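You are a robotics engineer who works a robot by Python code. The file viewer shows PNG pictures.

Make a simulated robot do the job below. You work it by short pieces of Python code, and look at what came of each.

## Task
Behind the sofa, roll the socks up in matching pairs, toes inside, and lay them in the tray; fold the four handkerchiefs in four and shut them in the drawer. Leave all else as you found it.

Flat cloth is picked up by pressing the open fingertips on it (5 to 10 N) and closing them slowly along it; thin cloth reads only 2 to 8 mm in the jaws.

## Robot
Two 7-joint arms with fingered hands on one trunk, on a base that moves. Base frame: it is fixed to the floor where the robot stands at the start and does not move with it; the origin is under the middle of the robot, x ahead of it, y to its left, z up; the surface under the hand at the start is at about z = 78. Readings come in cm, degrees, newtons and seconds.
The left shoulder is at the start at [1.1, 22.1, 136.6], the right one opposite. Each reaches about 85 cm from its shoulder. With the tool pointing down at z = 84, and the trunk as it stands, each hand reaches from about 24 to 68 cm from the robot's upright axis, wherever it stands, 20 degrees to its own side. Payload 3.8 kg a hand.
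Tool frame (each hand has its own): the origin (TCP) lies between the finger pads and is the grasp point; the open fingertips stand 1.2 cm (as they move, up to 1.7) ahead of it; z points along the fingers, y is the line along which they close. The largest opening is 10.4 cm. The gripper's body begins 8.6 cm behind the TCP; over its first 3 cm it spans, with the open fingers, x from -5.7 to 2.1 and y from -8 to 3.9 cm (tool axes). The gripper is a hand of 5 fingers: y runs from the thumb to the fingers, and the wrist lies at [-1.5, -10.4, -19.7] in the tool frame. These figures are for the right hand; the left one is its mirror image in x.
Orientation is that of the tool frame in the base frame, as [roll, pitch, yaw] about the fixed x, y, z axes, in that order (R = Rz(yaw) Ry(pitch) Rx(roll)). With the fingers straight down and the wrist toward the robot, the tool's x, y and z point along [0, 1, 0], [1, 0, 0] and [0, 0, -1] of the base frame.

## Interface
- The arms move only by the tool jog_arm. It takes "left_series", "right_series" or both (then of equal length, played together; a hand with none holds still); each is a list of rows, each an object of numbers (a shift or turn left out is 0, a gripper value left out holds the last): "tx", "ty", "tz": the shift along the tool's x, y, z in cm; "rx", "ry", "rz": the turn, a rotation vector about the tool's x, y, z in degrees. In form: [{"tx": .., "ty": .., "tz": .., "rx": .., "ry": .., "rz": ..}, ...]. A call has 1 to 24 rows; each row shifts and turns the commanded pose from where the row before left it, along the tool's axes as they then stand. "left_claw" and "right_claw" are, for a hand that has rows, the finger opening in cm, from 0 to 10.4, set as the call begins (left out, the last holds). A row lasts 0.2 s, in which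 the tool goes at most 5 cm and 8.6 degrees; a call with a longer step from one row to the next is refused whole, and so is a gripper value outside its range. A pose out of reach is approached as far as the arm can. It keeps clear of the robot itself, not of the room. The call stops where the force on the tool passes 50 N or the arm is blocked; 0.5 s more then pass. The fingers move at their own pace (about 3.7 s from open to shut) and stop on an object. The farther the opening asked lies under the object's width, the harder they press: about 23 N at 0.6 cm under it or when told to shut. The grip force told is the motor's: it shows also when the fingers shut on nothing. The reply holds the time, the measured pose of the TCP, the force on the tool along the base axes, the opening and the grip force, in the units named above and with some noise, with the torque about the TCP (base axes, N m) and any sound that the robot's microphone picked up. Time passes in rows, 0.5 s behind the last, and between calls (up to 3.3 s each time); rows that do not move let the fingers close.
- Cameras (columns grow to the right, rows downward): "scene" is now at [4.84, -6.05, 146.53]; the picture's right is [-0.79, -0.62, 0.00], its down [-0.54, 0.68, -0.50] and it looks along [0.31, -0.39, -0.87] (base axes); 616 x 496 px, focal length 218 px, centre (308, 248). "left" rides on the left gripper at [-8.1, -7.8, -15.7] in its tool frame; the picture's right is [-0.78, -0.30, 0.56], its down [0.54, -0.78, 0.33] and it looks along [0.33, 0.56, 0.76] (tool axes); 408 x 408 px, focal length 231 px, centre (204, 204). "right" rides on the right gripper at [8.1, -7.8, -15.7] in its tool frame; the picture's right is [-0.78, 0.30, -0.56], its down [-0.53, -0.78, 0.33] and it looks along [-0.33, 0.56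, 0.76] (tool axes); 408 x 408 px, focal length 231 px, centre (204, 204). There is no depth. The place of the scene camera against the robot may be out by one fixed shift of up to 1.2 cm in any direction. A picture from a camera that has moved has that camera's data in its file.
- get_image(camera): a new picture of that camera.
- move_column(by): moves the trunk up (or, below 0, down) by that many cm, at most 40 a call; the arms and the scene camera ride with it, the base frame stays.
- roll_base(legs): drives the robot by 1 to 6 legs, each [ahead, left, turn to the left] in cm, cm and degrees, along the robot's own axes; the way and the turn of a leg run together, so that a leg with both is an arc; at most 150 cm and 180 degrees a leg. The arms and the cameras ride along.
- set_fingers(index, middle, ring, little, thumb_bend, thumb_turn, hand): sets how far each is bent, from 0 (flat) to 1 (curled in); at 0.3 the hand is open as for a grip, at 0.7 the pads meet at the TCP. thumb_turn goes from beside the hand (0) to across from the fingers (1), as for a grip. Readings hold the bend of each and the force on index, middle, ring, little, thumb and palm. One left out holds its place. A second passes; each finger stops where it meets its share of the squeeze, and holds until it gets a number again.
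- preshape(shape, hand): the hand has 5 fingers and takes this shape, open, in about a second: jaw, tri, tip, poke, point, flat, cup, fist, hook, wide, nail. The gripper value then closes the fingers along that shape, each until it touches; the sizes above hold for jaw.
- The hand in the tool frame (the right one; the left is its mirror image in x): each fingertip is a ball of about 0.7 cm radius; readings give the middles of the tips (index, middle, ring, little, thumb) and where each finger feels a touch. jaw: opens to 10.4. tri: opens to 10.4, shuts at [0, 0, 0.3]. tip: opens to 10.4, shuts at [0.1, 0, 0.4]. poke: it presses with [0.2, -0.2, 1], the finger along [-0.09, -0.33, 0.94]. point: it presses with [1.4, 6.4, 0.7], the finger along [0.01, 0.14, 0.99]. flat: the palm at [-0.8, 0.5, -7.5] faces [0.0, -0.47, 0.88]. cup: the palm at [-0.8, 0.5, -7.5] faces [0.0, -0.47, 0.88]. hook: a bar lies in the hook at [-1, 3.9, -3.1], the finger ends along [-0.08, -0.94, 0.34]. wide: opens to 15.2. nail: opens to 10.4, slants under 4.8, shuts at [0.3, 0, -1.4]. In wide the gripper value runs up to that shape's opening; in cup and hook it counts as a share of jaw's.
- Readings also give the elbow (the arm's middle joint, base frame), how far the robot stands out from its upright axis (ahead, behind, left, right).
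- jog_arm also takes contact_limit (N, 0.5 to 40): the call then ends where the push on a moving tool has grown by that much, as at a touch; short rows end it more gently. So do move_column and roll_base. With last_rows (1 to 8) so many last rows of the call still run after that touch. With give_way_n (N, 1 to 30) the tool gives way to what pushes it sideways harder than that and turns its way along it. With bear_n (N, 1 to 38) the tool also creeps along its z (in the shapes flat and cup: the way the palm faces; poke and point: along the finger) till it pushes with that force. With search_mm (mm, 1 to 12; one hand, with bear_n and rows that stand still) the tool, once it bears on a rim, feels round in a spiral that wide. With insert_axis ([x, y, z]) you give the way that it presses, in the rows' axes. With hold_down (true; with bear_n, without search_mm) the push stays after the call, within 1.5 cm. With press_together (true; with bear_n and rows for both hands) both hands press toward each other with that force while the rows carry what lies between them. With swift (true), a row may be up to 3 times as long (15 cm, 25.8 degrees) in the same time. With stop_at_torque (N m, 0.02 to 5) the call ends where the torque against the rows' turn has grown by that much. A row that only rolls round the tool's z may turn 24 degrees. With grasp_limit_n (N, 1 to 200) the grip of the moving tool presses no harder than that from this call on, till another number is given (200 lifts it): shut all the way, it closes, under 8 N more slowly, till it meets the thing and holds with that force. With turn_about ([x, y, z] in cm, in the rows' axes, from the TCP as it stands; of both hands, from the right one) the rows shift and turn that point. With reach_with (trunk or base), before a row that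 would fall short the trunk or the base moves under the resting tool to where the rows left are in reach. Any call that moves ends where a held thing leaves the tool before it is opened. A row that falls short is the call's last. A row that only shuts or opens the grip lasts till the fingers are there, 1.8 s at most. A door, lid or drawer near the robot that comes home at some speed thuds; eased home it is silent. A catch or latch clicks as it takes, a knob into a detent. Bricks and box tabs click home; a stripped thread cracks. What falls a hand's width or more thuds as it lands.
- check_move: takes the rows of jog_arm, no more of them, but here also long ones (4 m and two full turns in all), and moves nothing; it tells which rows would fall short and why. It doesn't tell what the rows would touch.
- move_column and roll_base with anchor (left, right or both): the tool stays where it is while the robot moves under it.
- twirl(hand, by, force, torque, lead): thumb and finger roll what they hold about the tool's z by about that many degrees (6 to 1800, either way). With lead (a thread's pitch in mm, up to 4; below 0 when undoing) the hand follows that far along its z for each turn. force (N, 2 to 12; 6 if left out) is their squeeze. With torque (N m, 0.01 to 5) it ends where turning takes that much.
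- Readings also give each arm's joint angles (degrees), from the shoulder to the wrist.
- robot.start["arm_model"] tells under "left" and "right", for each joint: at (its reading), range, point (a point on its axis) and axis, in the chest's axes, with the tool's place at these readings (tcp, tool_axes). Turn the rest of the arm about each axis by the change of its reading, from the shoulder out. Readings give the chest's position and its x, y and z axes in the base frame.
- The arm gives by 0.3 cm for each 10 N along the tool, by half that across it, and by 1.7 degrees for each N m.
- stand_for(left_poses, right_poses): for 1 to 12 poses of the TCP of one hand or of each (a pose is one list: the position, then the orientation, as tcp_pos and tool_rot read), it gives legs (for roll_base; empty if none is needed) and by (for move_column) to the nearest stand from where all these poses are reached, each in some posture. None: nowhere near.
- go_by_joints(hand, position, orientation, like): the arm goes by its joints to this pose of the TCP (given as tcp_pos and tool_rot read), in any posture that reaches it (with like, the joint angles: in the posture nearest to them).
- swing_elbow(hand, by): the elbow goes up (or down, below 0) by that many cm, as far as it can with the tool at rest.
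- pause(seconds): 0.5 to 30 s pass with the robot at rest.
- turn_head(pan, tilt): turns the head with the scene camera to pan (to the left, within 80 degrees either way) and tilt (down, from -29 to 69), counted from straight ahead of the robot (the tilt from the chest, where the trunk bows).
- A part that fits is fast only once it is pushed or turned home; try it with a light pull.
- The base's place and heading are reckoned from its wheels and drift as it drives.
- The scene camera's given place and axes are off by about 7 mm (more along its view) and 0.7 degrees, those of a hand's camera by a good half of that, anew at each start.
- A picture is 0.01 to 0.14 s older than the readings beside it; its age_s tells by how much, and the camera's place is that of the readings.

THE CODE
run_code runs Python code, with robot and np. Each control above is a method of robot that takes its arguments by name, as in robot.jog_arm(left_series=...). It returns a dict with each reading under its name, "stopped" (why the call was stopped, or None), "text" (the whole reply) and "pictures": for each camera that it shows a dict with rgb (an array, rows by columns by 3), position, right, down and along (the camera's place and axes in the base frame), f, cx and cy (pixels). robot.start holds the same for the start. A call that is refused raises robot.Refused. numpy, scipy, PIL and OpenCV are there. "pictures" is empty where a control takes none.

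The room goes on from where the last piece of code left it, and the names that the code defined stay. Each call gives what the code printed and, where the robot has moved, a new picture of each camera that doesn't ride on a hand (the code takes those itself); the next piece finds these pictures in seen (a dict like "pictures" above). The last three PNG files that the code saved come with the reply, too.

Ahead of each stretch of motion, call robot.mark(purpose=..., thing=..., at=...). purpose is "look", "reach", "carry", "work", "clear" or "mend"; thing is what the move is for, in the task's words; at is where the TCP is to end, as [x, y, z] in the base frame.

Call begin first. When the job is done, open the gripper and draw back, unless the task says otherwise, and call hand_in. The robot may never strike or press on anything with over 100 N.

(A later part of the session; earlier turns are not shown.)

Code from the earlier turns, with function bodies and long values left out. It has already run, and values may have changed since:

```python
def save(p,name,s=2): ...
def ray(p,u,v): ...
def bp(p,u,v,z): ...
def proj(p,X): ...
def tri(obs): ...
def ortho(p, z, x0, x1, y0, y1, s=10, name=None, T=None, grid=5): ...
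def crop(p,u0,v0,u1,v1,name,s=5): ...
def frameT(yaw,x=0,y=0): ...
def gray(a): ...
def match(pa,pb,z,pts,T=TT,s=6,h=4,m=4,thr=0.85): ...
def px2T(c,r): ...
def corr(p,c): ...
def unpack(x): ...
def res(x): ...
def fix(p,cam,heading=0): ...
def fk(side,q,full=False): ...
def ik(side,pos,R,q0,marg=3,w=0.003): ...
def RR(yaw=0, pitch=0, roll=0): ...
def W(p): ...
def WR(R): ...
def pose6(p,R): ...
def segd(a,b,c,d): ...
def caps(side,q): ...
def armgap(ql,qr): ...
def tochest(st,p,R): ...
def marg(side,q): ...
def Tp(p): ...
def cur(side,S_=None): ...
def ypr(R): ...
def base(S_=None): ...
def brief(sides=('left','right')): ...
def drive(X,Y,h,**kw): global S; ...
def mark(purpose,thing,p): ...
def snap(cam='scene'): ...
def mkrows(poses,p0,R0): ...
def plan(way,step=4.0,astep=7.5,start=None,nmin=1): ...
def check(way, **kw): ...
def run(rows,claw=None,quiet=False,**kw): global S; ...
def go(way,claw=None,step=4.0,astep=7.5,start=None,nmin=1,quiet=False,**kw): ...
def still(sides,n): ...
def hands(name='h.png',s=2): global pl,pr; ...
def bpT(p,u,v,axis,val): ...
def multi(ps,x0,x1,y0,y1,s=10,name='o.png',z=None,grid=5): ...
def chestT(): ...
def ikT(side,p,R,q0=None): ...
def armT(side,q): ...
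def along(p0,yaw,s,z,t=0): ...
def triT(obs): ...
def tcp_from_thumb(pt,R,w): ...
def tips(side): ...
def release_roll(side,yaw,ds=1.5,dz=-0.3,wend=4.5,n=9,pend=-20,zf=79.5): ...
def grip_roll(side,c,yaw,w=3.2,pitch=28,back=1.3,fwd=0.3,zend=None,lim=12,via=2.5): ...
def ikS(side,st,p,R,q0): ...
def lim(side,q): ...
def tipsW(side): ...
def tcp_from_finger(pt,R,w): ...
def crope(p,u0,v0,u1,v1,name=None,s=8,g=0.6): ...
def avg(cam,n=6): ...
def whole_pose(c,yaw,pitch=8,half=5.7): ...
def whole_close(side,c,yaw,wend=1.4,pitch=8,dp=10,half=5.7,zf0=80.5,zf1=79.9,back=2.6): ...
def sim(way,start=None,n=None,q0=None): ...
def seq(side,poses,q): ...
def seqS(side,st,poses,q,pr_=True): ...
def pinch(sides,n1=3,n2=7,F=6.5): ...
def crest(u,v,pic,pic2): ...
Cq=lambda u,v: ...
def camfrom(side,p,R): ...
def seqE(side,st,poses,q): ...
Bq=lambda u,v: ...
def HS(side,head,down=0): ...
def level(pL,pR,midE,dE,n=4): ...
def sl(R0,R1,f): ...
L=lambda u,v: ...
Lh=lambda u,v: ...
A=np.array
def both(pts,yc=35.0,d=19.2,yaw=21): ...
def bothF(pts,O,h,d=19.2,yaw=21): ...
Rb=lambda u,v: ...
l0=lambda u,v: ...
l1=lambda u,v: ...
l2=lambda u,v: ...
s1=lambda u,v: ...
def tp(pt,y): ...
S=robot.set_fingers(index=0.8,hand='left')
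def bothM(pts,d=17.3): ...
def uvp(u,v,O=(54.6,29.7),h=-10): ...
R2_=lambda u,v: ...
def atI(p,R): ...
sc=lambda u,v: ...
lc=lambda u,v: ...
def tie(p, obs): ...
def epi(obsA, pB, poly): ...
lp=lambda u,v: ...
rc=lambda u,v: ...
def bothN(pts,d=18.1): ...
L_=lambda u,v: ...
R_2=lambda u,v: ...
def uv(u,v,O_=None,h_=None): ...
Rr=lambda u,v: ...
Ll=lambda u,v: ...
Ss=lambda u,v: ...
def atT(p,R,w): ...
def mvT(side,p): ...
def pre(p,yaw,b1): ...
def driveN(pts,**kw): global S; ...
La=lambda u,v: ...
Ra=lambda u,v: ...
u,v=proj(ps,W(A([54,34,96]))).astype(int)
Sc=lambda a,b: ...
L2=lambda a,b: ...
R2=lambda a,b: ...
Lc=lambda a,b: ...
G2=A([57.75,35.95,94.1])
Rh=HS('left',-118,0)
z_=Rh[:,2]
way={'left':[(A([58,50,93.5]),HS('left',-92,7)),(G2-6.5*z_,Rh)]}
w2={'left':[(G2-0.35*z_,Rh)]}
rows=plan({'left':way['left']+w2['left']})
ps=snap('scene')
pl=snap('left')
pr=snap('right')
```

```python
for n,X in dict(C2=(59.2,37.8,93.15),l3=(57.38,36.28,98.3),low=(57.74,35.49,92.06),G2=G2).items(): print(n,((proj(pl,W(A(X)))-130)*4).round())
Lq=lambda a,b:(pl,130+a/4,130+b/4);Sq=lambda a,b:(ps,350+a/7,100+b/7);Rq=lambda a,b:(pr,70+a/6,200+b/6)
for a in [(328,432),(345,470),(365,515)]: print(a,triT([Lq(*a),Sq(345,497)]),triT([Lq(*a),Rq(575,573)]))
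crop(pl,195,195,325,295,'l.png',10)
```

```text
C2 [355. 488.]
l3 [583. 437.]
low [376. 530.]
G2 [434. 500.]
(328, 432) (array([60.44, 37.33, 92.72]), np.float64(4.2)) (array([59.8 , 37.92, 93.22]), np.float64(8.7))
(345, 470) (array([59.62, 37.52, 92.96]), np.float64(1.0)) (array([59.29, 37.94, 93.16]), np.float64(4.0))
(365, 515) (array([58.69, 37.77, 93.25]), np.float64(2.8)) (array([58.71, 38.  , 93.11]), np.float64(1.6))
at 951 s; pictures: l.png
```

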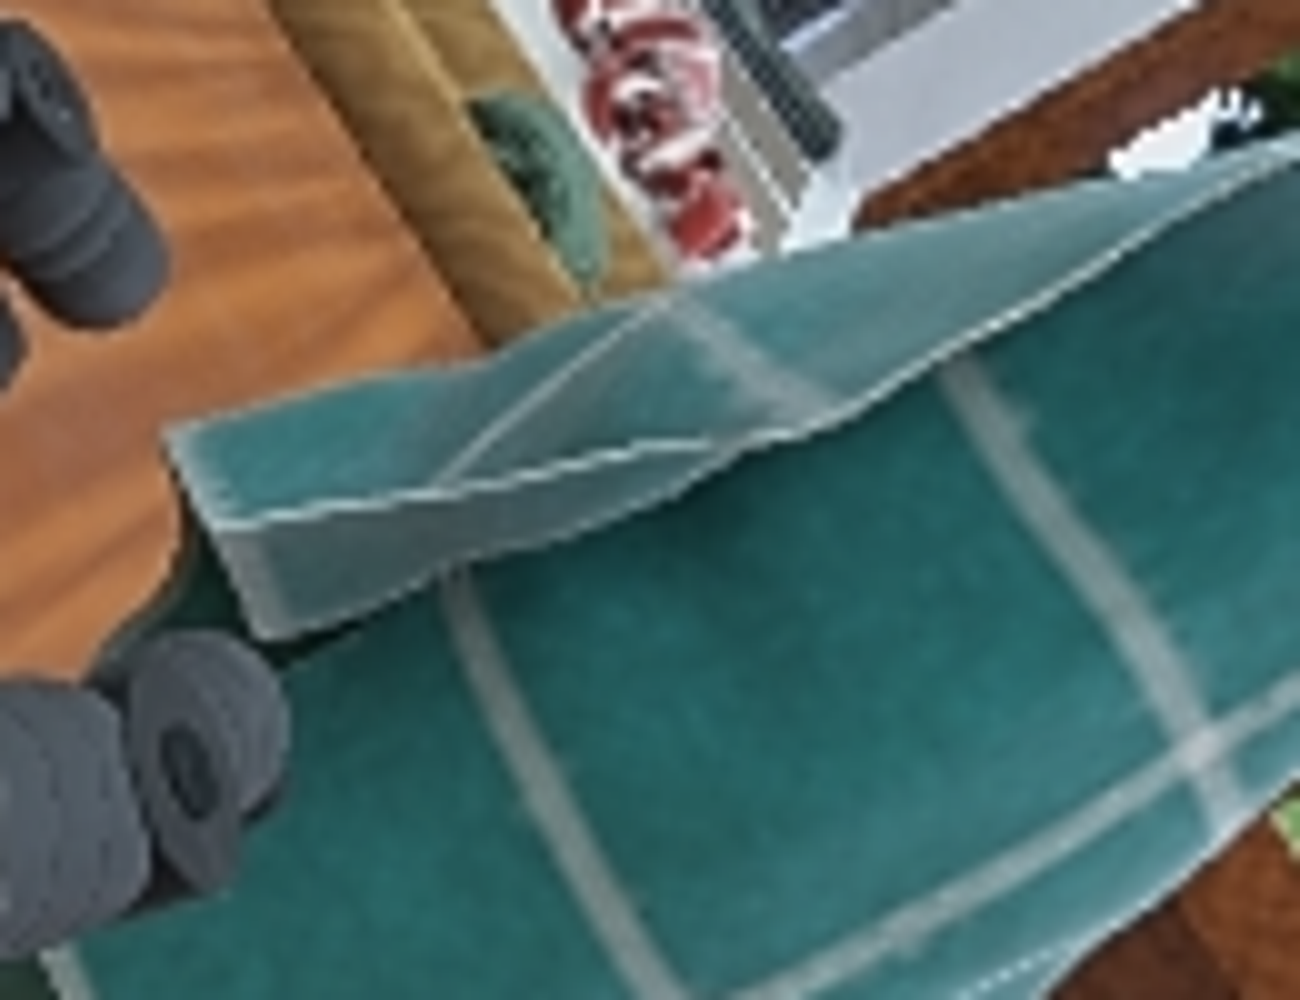

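```python
G2=A([57.9,35.95,94.1])
go({'left':[(G2-3.3*z_,Rh),(G2-0.35*z_,Rh)]},step=1.2)
ps=snap('scene');pl=snap('left');pr=snap('right')
crop(pl,150,170,330,330,'l.png',6);crop(ps,370,120,460,210,'s.png',10);crop(pr,110,240,220,330,'r.png',8)
```

```text
t 952.6 stopped: None base [ 6.5 39.8  3.6] chest [  7.3  40.2 116.6] bow 7.2
  left [58.04 36.24 94.15] ypr [-28.2  -0.1 -90.1] F [-0.9 -1.8  0.7] w 2.68 g 0.0 ff [0.0, 0.1, 0.0, 0.1, 0.0, 0.0] q [50, 24, -53, 71, 139, -51, -4]
  ! left joints allow a turn about the tool's z of: [50.0, -110.0]
at 953 s; pictures: scene, l.png, s.png, r.png
```

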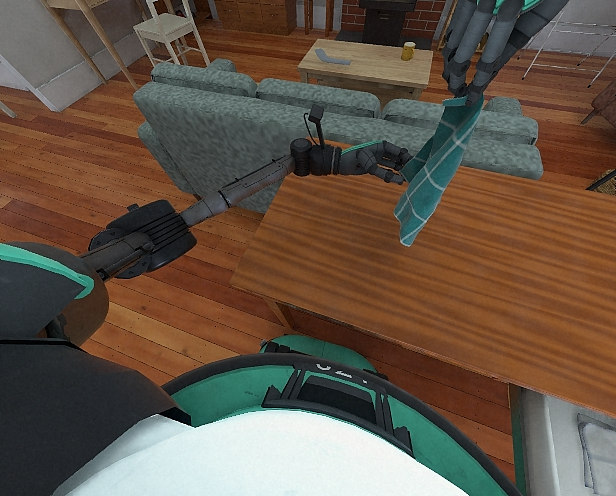

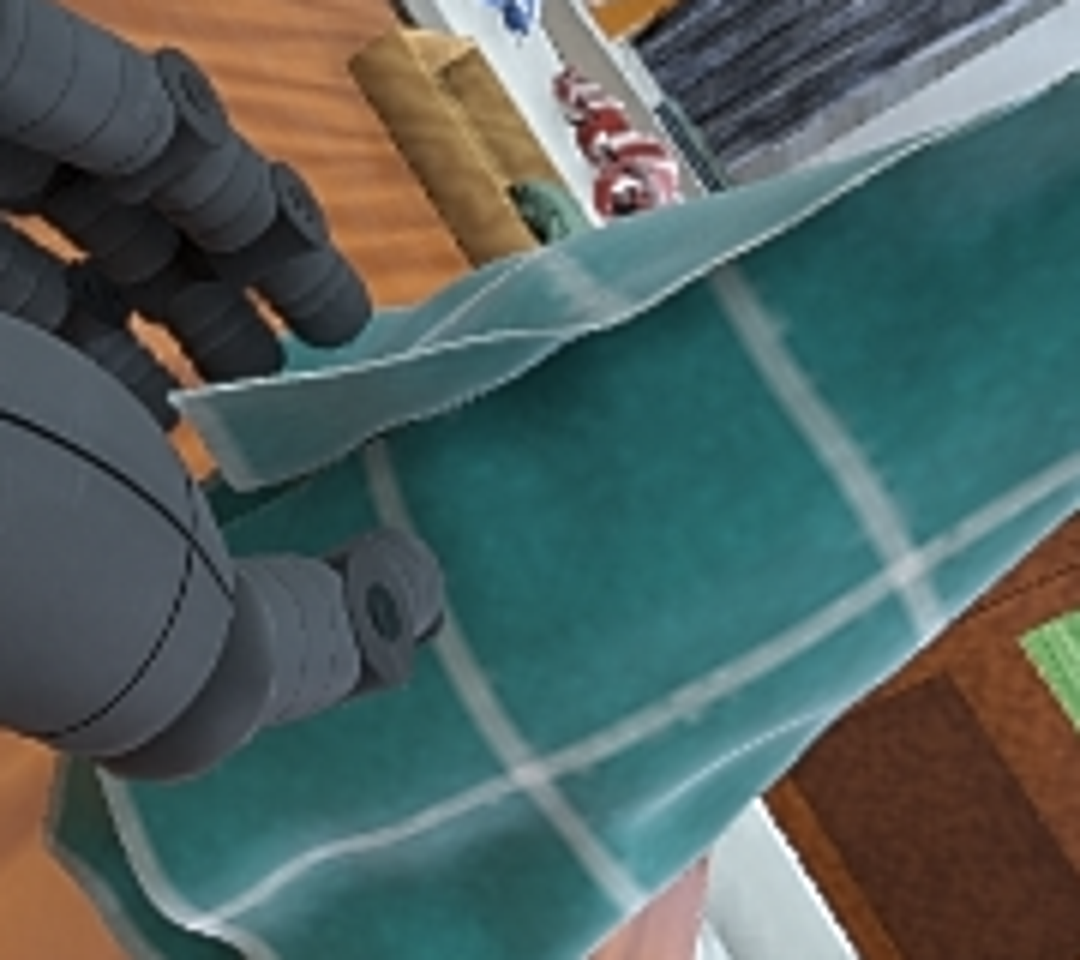

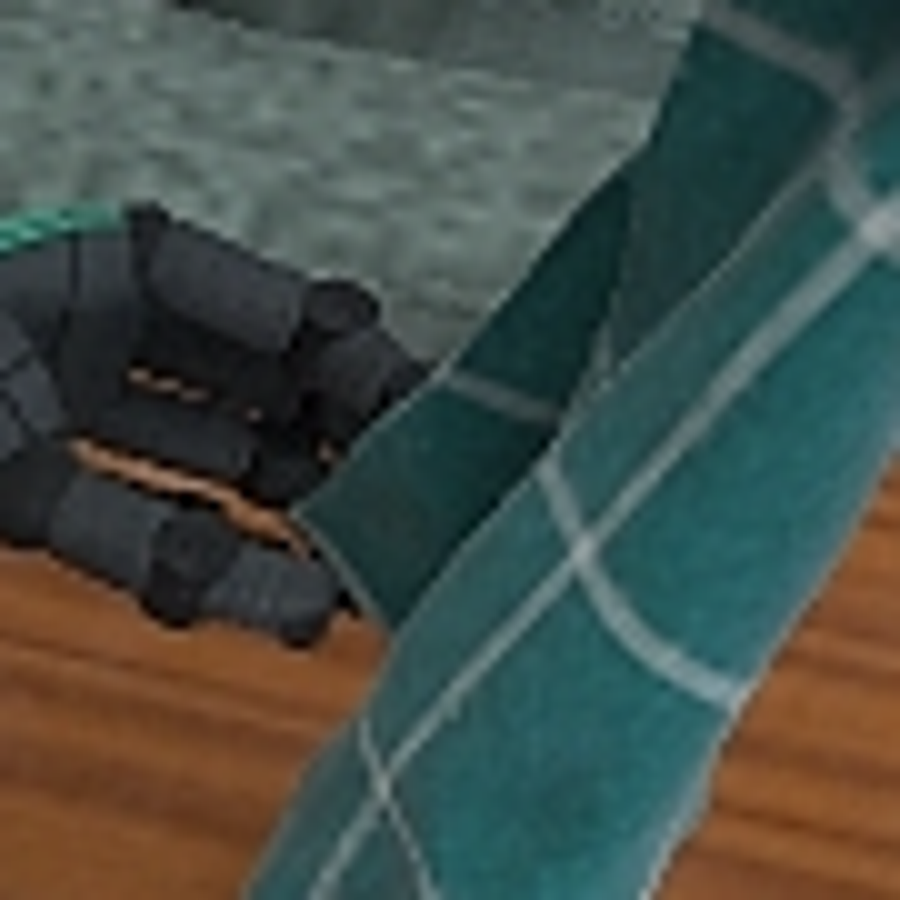

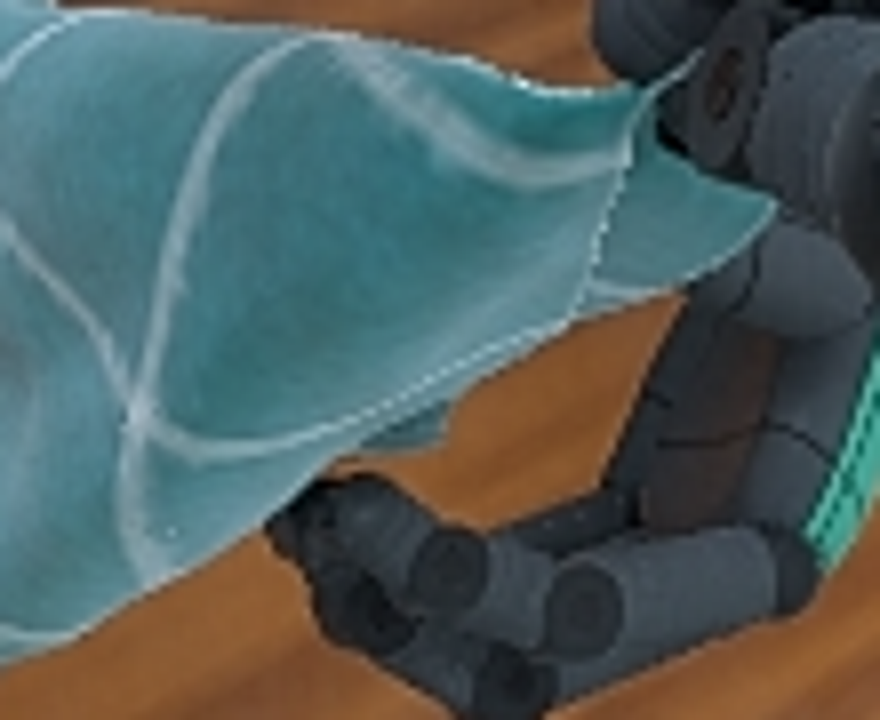

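```python
P,R=cur('left')
c,err=triT([(pl,150+172/6,170+397/6),(ps,370+29.3,120+51.3)]);print(R.T@(c-P),err)
c,err=triT([(pl,150+172/6,170+397/6),(pr,110+447/8,240+443/8)]);print(R.T@(c-P),err)
mark('work','teal handkerchief (second corner)',P)
go({'left':[(P+R@A([0,0.5,0.2]),R)]},claw={'left':0},nmin=6,grasp_limit_n=13)
print(S['left_fingertips'],S['right_fingertips'])
ps=snap('scene');pl=snap('left')
crop(pl,150,170,330,330,'l.png',6);crop(ps,370,120,460,210,'s.png',10)
```

```text
[ 1.09692859  0.72049321 -1.80910893] 1.4
[ 0.81730308  0.23556009 -2.01416853] 4.4
t 954.8 stopped: None base [ 6.5 39.8  3.6] chest [  7.3  40.2 116.6] bow 7.2
  left [58.32 35.91 94.13] ypr [-28.1  -0.2 -90.1] F [-1.  -1.7  0.8] w 0.0 g 13.0 ff [0.0, 0.0, 0.0, 0.0, 0.1, 0.0] q [50, 23, -53, 70, 139, -51, -4]
  ! left joints allow a turn about the tool's z of: [50.0, -110.0]
[[-0.61, 0.34, 0.52], [1.16, 0.29, 0.41], [2.84, 0.01, 0.02], [4.25, 0.2, -1.22], [0.12, -0.69, 0.46]] [[0.85, 0.02, 0.3], [-0.97, 0.15, 0.46], [-2.69, -0.04, 0.0], [-4.26, 0.26, -1.26], [-0.3, -0.14, 0.3]]
at 956 s; pictures: scene, l.png, s.png
```

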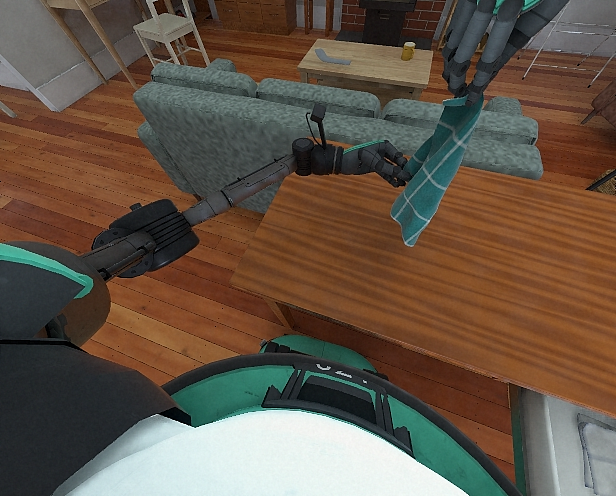

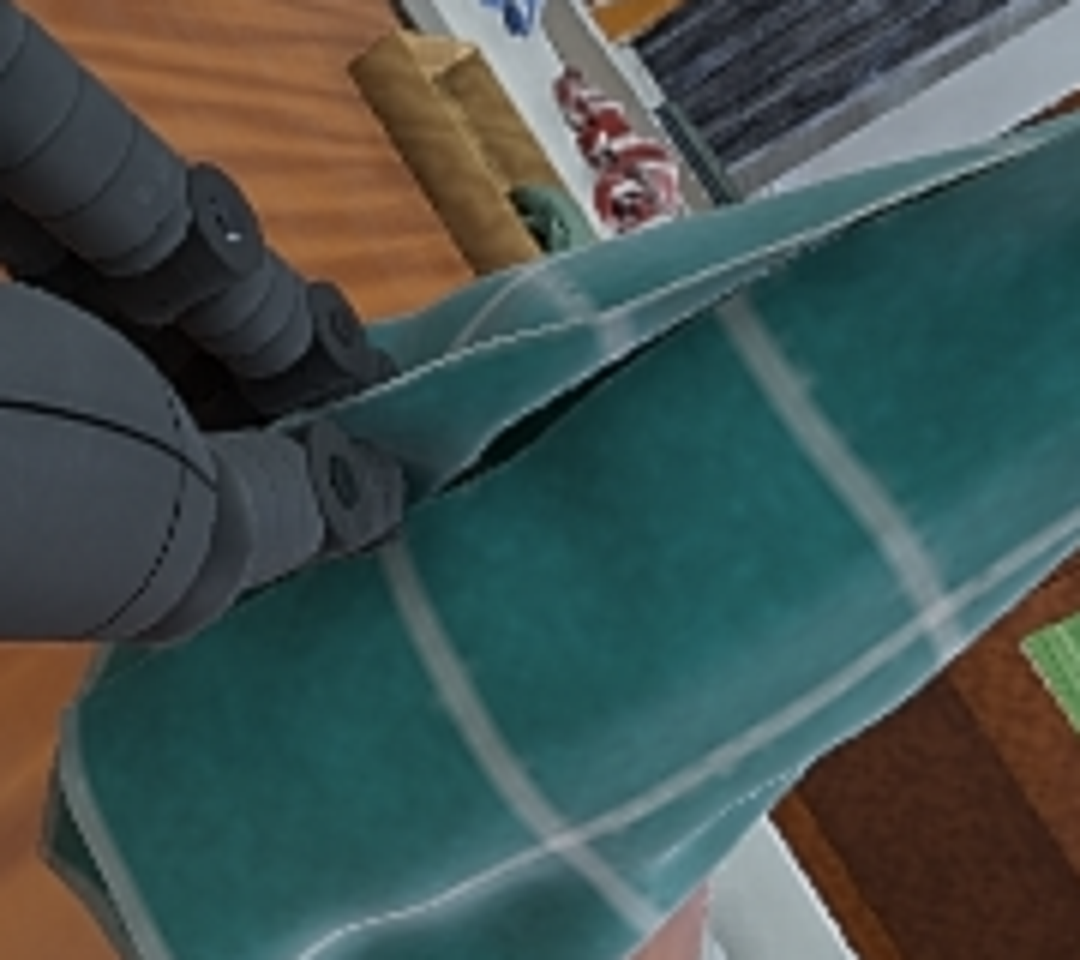

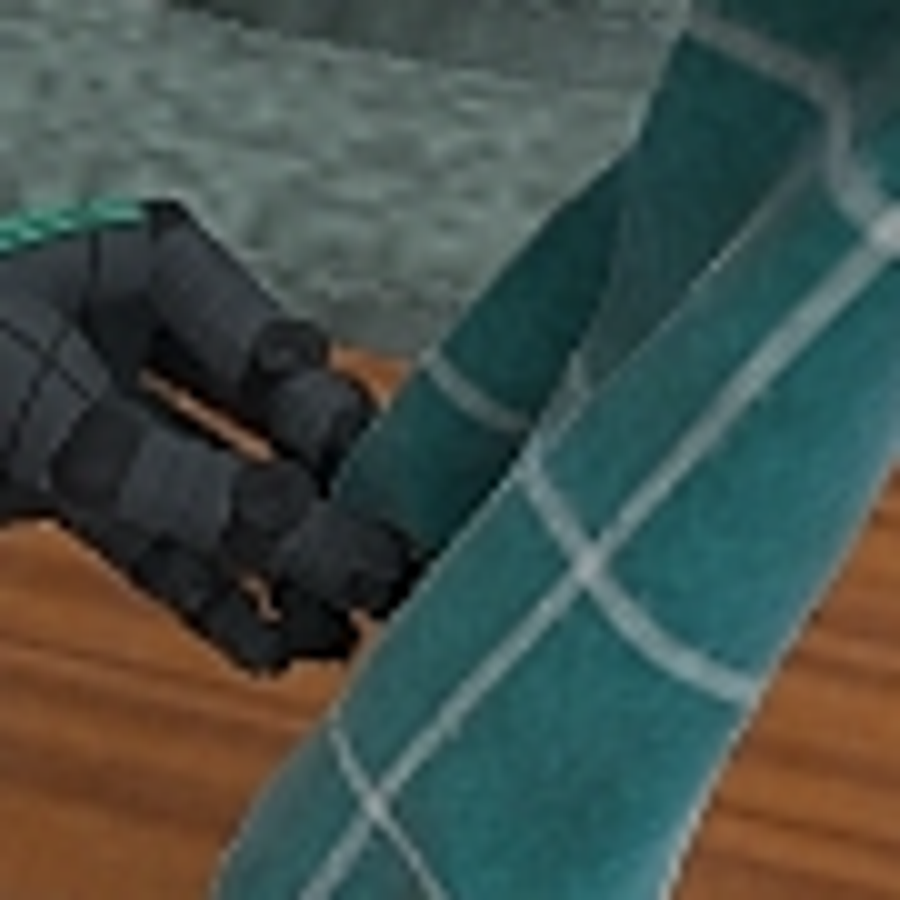

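```python
pL,RL=cur('left');pR,R_=cur('right')
lv=level(pL,pR,(57,36,105),17.7,4)
RL1=RR(-18,8,-22)
Rs=[RR(105,2,0),RR(76,4,3),RR(47,6,6),RR(20,8,10)]
way={'left':[(a,sl(RL,RL1,(i+1)/4)) for i,(a,b) in enumerate(lv)],'right':[(b,Rs[i]) for i,(a,b) in enumerate(lv)]}
Q=sim(way,n=2)
```

```text
0 l [58. 37. 94.] e0.0 28j5 [ 51  26 -55  74 136 -48  -2] r [ 54.  33. 111.] e0.0 6j6 [  89   31  -52   80  115 -109  -63] gap 13.0
 2 l [58. 38. 95.] e0.0 34j5 [ 55  32 -58  81 130 -44   3] r [ 54.  32. 111.] e0.0 14j6 [  87   38  -51   86  114 -101  -52] gap 12.9
 4 l [58. 40. 96.] e0.0 41j5 [ 59  38 -61  88 123 -40   9] r [ 55.  31. 111.] e0.0 21j6 [ 84  44 -49  93 111 -94 -41] gap 13.0
 6 l [58. 41. 97.] e0.0 49j5 [ 65  43 -65  94 115 -38  17] r [ 55.  29. 110.] e0.0 28j6 [ 82  50 -49  99 108 -87 -30] gap 12.9
 8 l [58. 43. 99.] e0.0 44j4 [ 71  47 -69 100 105 -38  27] r [ 55.  29. 109.] e0.0 35j6 [ 80  56 -49 105 104 -80 -17] gap 13.0
10 l [ 58.  44. 100.] e0.0 39j4 [ 77  49 -72 105  94 -40  36] r [ 56.  28. 108.] e0.0 33j4 [ 78  61 -49 111  97 -73  -3] gap 13.2
12 l [ 57.  44. 102.] e0.0 35j4 [ 83  50 -73 109  84 -45  45] r [ 56.  27. 107.] e0.0 27j4 [ 76  65 -50 117  89 -68  13] gap 13.2
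14 l [ 57.  45. 104.] e0.0 31j4 [ 88  50 -74 113  75 -52  51] r [ 57.  27. 106.] e0.0 22j4 [ 74  67 -51 122  77 -66  32] gap 13.2
15 l [ 57.  45. 105.] e0.0 29j4 [ 91  49 -74 115  72 -56  54] r [ 57.  27. 105.] e0.0 20j4 [ 73  68 -52 124  71 -67  42] gap 12.9
at 956 s; pictures: none, as the robot has not moved
```

```python
mark('work','teal handkerchief (spread by two corners)',lv[-1][0])
go(way,step=3,astep=6.5)
print(S['left_fingertips'],S['right_fingertips'])
ps=snap('scene');hands();crop(ps,290,60,520,270,'s.png',5)
```

```text
t 960.9 stopped: None base [ 6.5 39.8  3.6] chest [  7.3  40.2 116.5] bow 7.3
  left [ 57.02  44.86 105.03] ypr [-18.1   8.3 -21.7] F [-0.4 -0.9  0. ] w 0.0 g 12.8 ff [0.0, 0.0, 0.0, 0.0, 0.0, 0.0] q [94, 49, -78, 115, 73, -54, 55]
  right [ 56.98  27.14 104.99] ypr [19.8  8.3  9.9] F [0.2 0.4 0.1] w 0.0 g 13.3 ff [0.0, 0.1, 0.0, 0.0, 0.1, 0.0] q [77, 69, -56, 125, 71, -65, 43]
  ! left joints allow a turn about the tool's z of: [190.0, -160.0]
  ! right joints allow a turn about the tool's z of: [140.0, -200.0]
[[-0.61, 0.34, 0.52], [1.17, 0.36, 0.39], [2.84, 0.01, 0.02], [4.25, 0.2, -1.22], [0.12, -0.69, 0.46]] [[0.8, 0.18, 0.4], [-0.96, -0.13, 0.38], [-2.69, -0.04, 0.0], [-4.26, 0.26, -1.26], [-0.18, -0.36, 0.3]]
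at 962 s; pictures: scene, h.png, s.png
```

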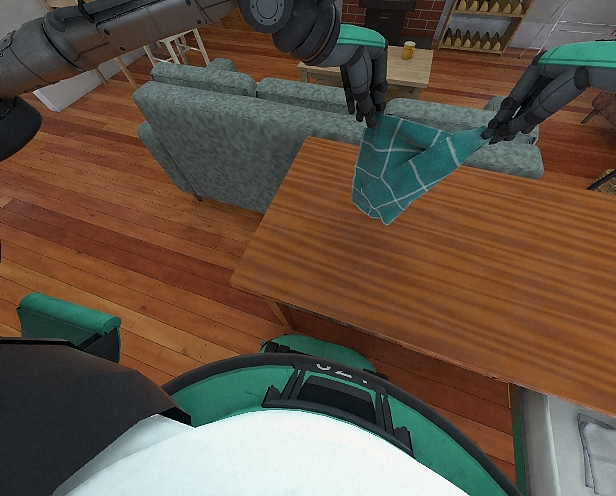

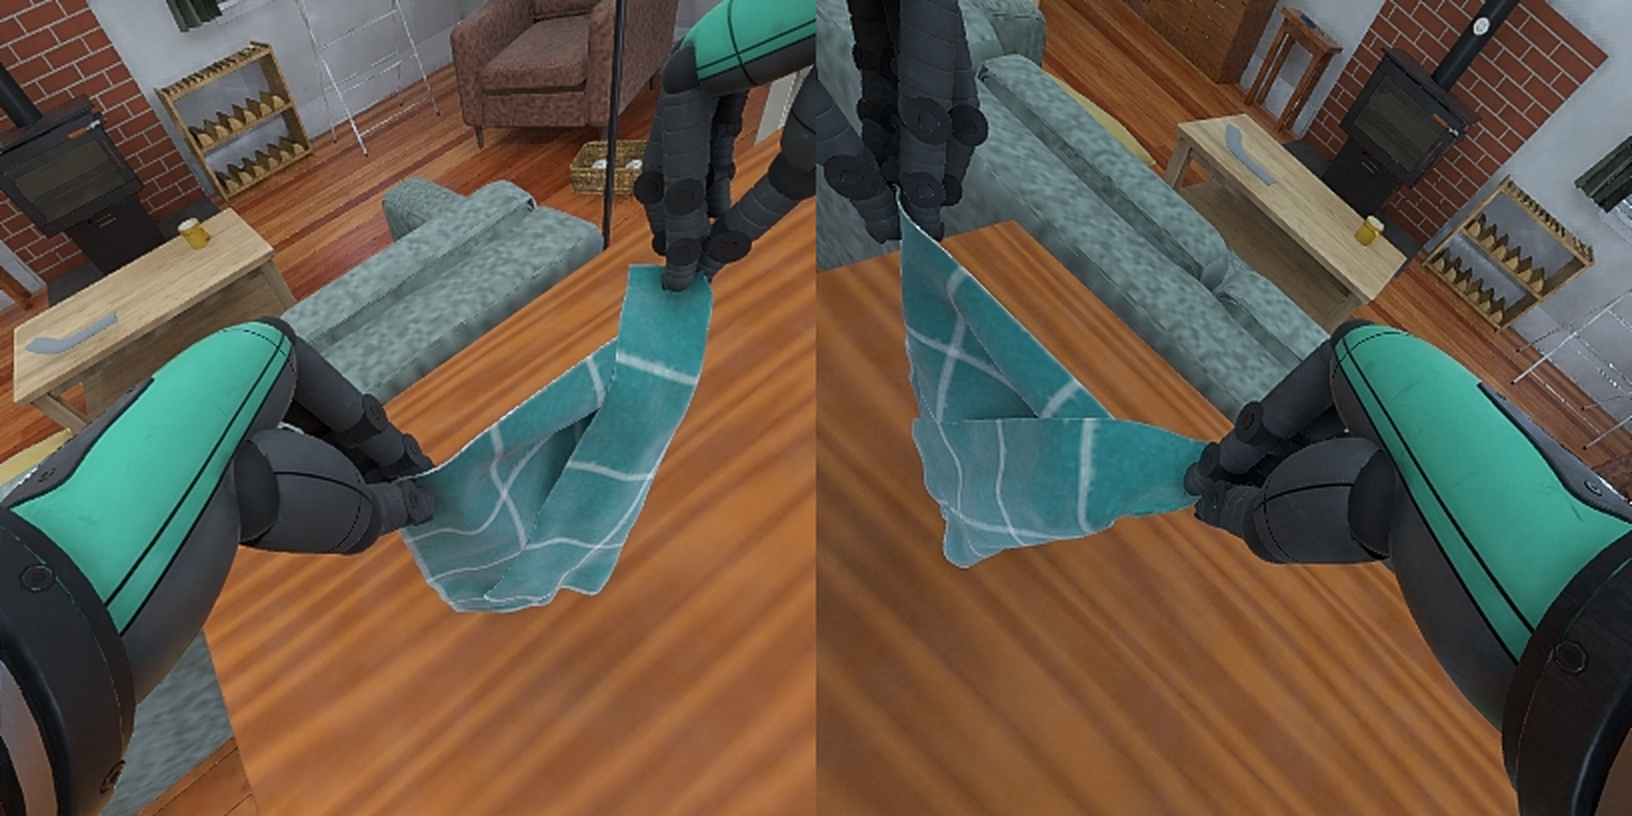

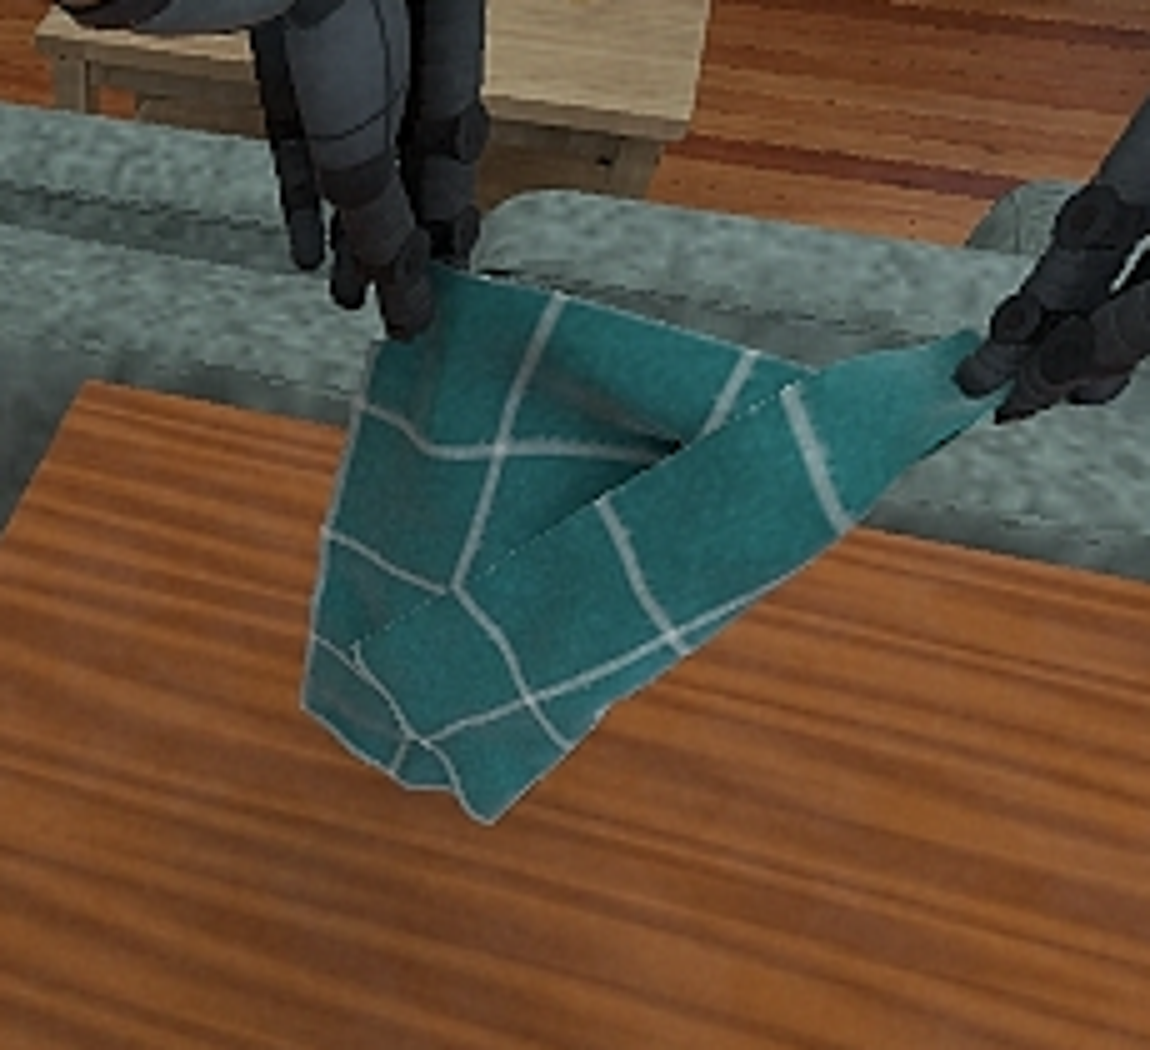

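```python
g=lambda p:dict(p,rgb=255*(np.clip(p['rgb'],0,255)/255)**0.8)
crop(g(pl),190,110,380,320,'l.png',6);crop(g(pr),30,90,230,300,'r.png',6);crop(g(ps),410,100,520,180,'s.png',11)
```

```text
at 962 s; pictures: l.png, r.png, s.png
```

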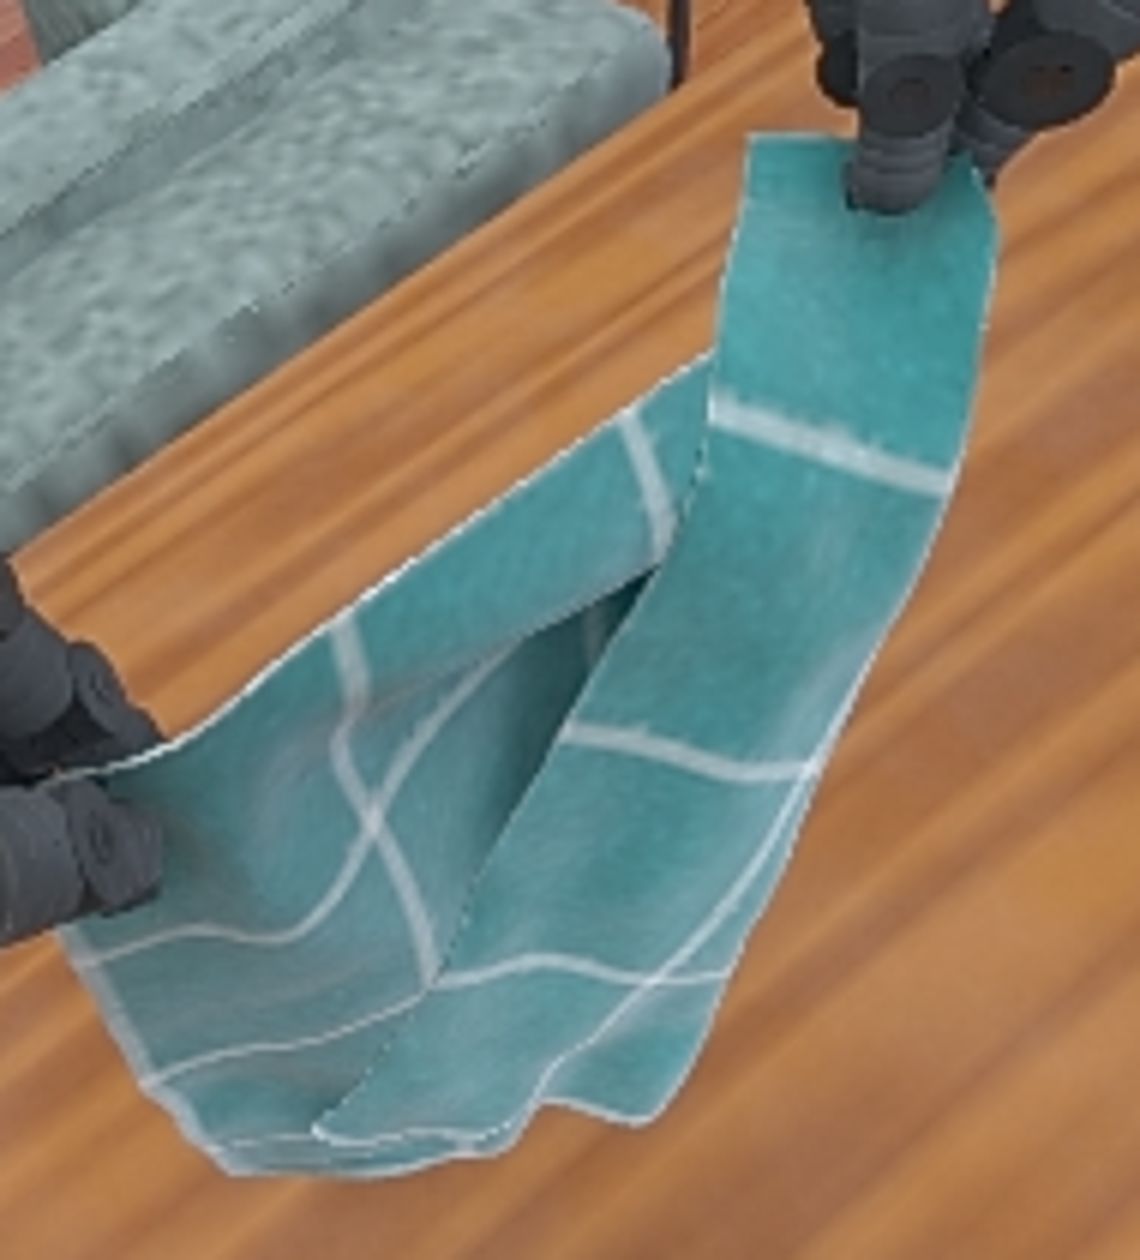

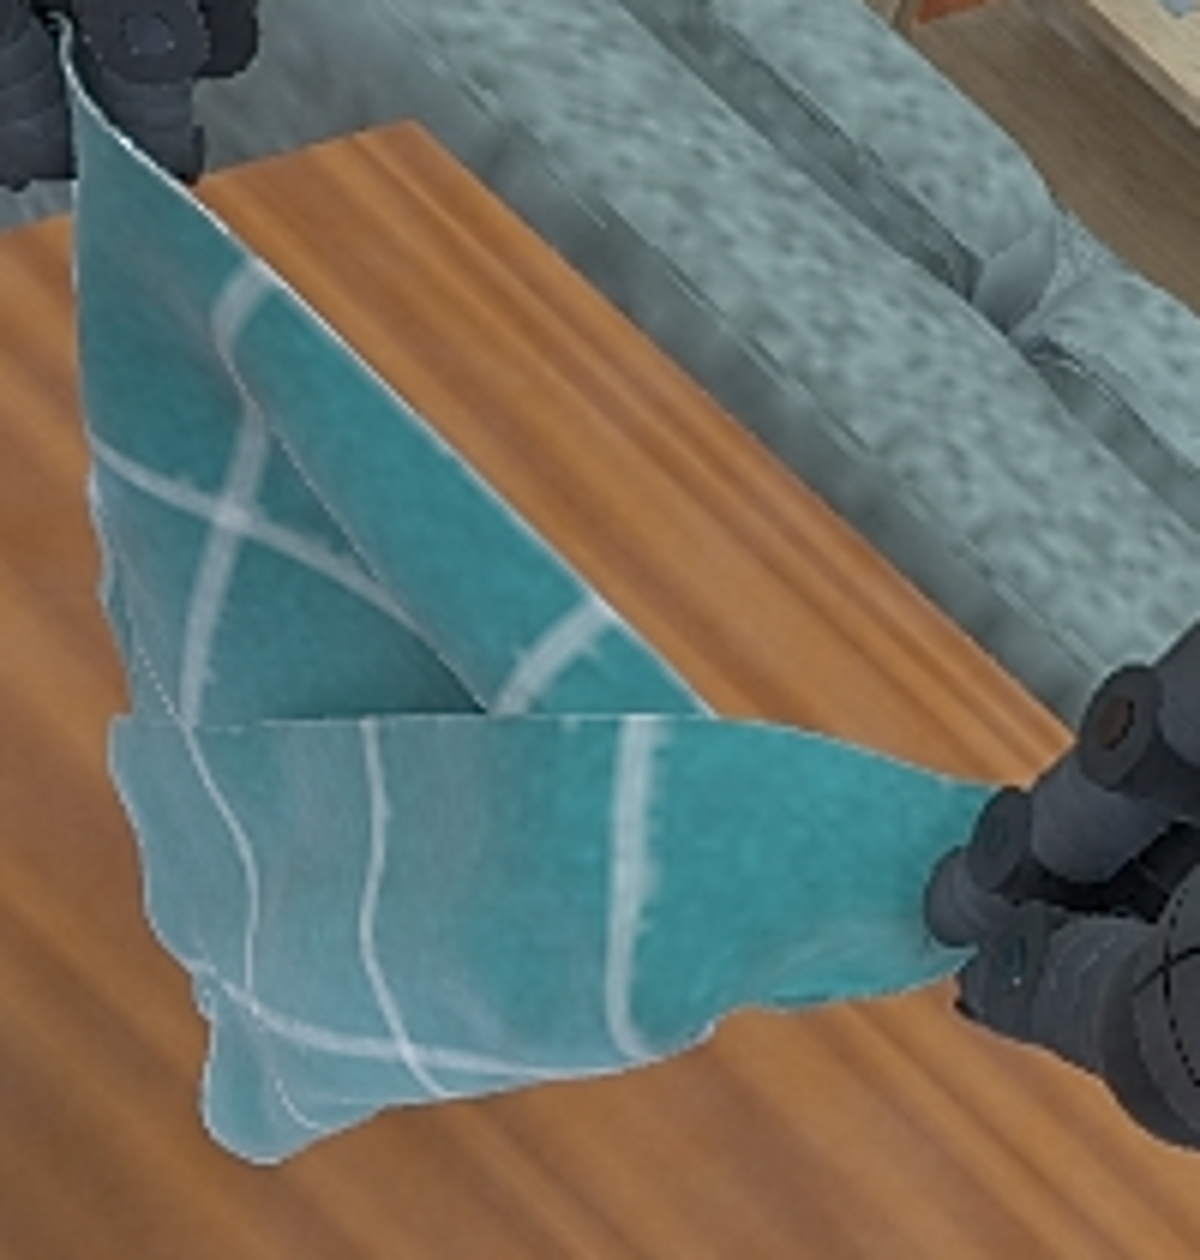

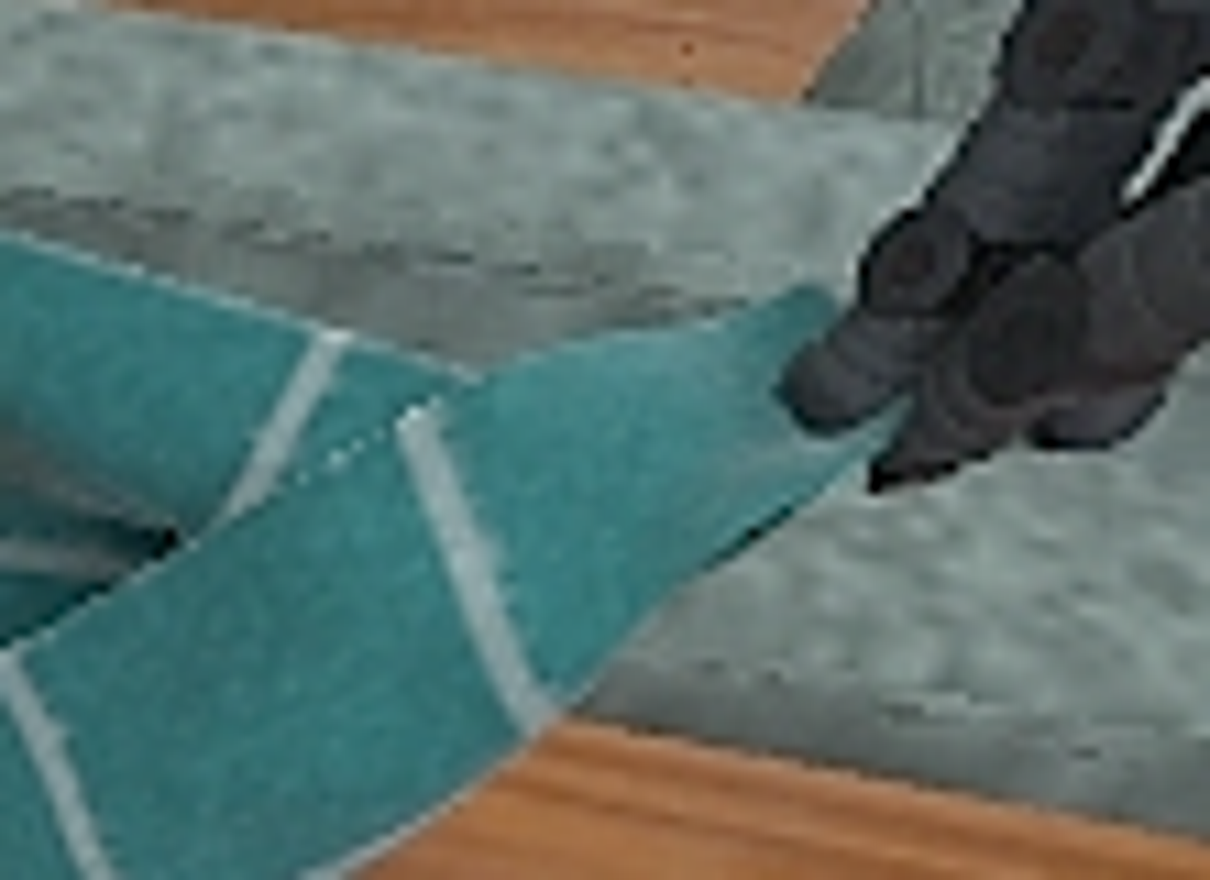

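```python
pL,RL=cur('left');pR,R_=cur('right')
way={'left':[(A([57,43.5,108]),RR(-10,8,-14)),(A([57,42,111]),RR(0,8,-6))],'right':[(A([56.5,29,99.5]),RR(35,6,28)),(A([55.5,34,96]),RR(45,4,48))]}
print([np.linalg.norm(a[0]-b[0]).round(1) for a,b in zip(way['left'],way['right'])])
Rv=HS('right',50,5)
w2={'right':[(A([53,29,96]),sl(way['right'][-1][1],Rv,0.4)),(A([48,24,94.5]),Rv)]}
Q=sim(way,n=3);Q=sim(w2,start={'right':way['right'][-1]},q0=Q,n=3);print(ypr(Rv))
```

```text
[np.float64(16.8), np.float64(17.1)]
 0 l [ 57.  45. 106.] e0.0 28j4 [ 96  48 -78 116  70 -57  59] r [ 57.  27. 103.] e0.0 22j4 [ 74  70 -56 122  79 -59  35] gap 12.9
 3 l [ 57.  43. 108.] e0.0 29j4 [103  41 -79 115  64 -70  70] r [56. 29. 99.] e0.0 35j4 [ 64  66 -54 109 104 -53   8] gap 12.1
 6 l [ 57.  42. 111.] e0.0 30j6 [110  30 -81 111  63 -85  78] r [55. 34. 96.] e0.0 44j5 [ 59  53 -53  94 120 -60  -5] gap 11.8
 6 l [ 57.  42. 111.] e0.0 30j6 [110  30 -81 111  63 -85  78] r [55. 34. 96.] e0.0 44j5 [ 59  53 -53  94 120 -60  -5] gap 11.8
 0 r [55. 33. 96.] e0.0 42j5 [ 54  58 -51  99 122 -53  -4] gap 12.7
 3 r [54. 30. 96.] e0.0 27j5 [ 36  74 -44 114 137 -28  -8] gap 15.5
 6 r [52. 28. 96.] e0.0 7j5 [-16  75  -2 127 157  -7 -26] gap 18.1
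 9 r [50. 26. 95.] e0.0 8j4 [-35  54   9 136 153   5 -30] gap 20.7
12 r [48. 24. 94.] e0.4 3j4 [-40  26   4 141 142   9 -34] gap 23.2
12 r [48. 24. 94.] e0.4 3j4 [-40  26   4 141 142   9 -34] gap 23.2
[-40.  -0.  85.]
at 962 s; pictures: none, as the robot has not moved
```

```python
Rv=HS('right',80,12)
w2={'right':[(A([55,29,96]),sl(way['right'][-1][1],Rv,0.4)),(A([54.5,23,94.5]),Rv)]}
Q=sim(way,n=9);Q=sim(w2,start={'right':way['right'][-1]},q0=Q,n=3)
mark('mend','teal handkerchief (take the twisted corner anew)',(54.5,23,94.5))
go(way,step=2.8,astep=7,quiet=True)
run(still(['right'],3),claw={'right':2.9},quiet=True)
go(w2,step=2)
print(S['left_fingertips'])
ps=snap('scene');hands();crop(ps,320,50,500,260,'s.png',5)
```

```text
0 l [ 57.  45. 106.] e0.0 28j4 [ 96  48 -78 116  70 -57  59] r [ 57.  27. 103.] e0.0 22j4 [ 74  70 -56 122  79 -59  35] gap 12.9
 6 l [ 57.  42. 111.] e0.0 30j6 [110  30 -81 111  63 -85  78] r [55. 34. 96.] e0.0 44j5 [ 59  53 -53  94 120 -60  -5] gap 11.8
 0 r [55. 33. 96.] e0.0 41j5 [ 54  58 -51  97 123 -55  -4] gap 13.0
 3 r [55. 29. 96.] e0.0 26j5 [ 38  72 -44 107 138 -36  -7] gap 16.6
 6 r [55. 25. 95.] e0.0 3j5 [  1  77 -17 116 161 -19 -21] gap 20.2
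 8 r [55. 23. 94.] e0.0 3j5 [-20  69   3 120 161 -11 -21] gap 22.4
t 968.4 stopped: None base [ 6.5 39.8  3.6] chest [  7.2  40.2 116.6] bow 7.2
  right [54.46 22.96 94.51] ypr [-10.   -0.2  78.1] F [ 0.4 -0.1 -0.2] w 2.92 g 0.1 ff [0.0, 0.0, 0.0, 0.0, 0.0, 0.0] q [-20, 69, 2, 120, 161, -11, -21]
  ! right joints allow a turn about the tool's z of: [10.0, -180.0]
[[-0.61, 0.34, 0.52], [1.17, 0.36, 0.39], [2.84, 0.01, 0.02], [4.25, 0.2, -1.22], [0.12, -0.69, 0.46]]
at 971 s; pictures: scene, h.png, s.png
```

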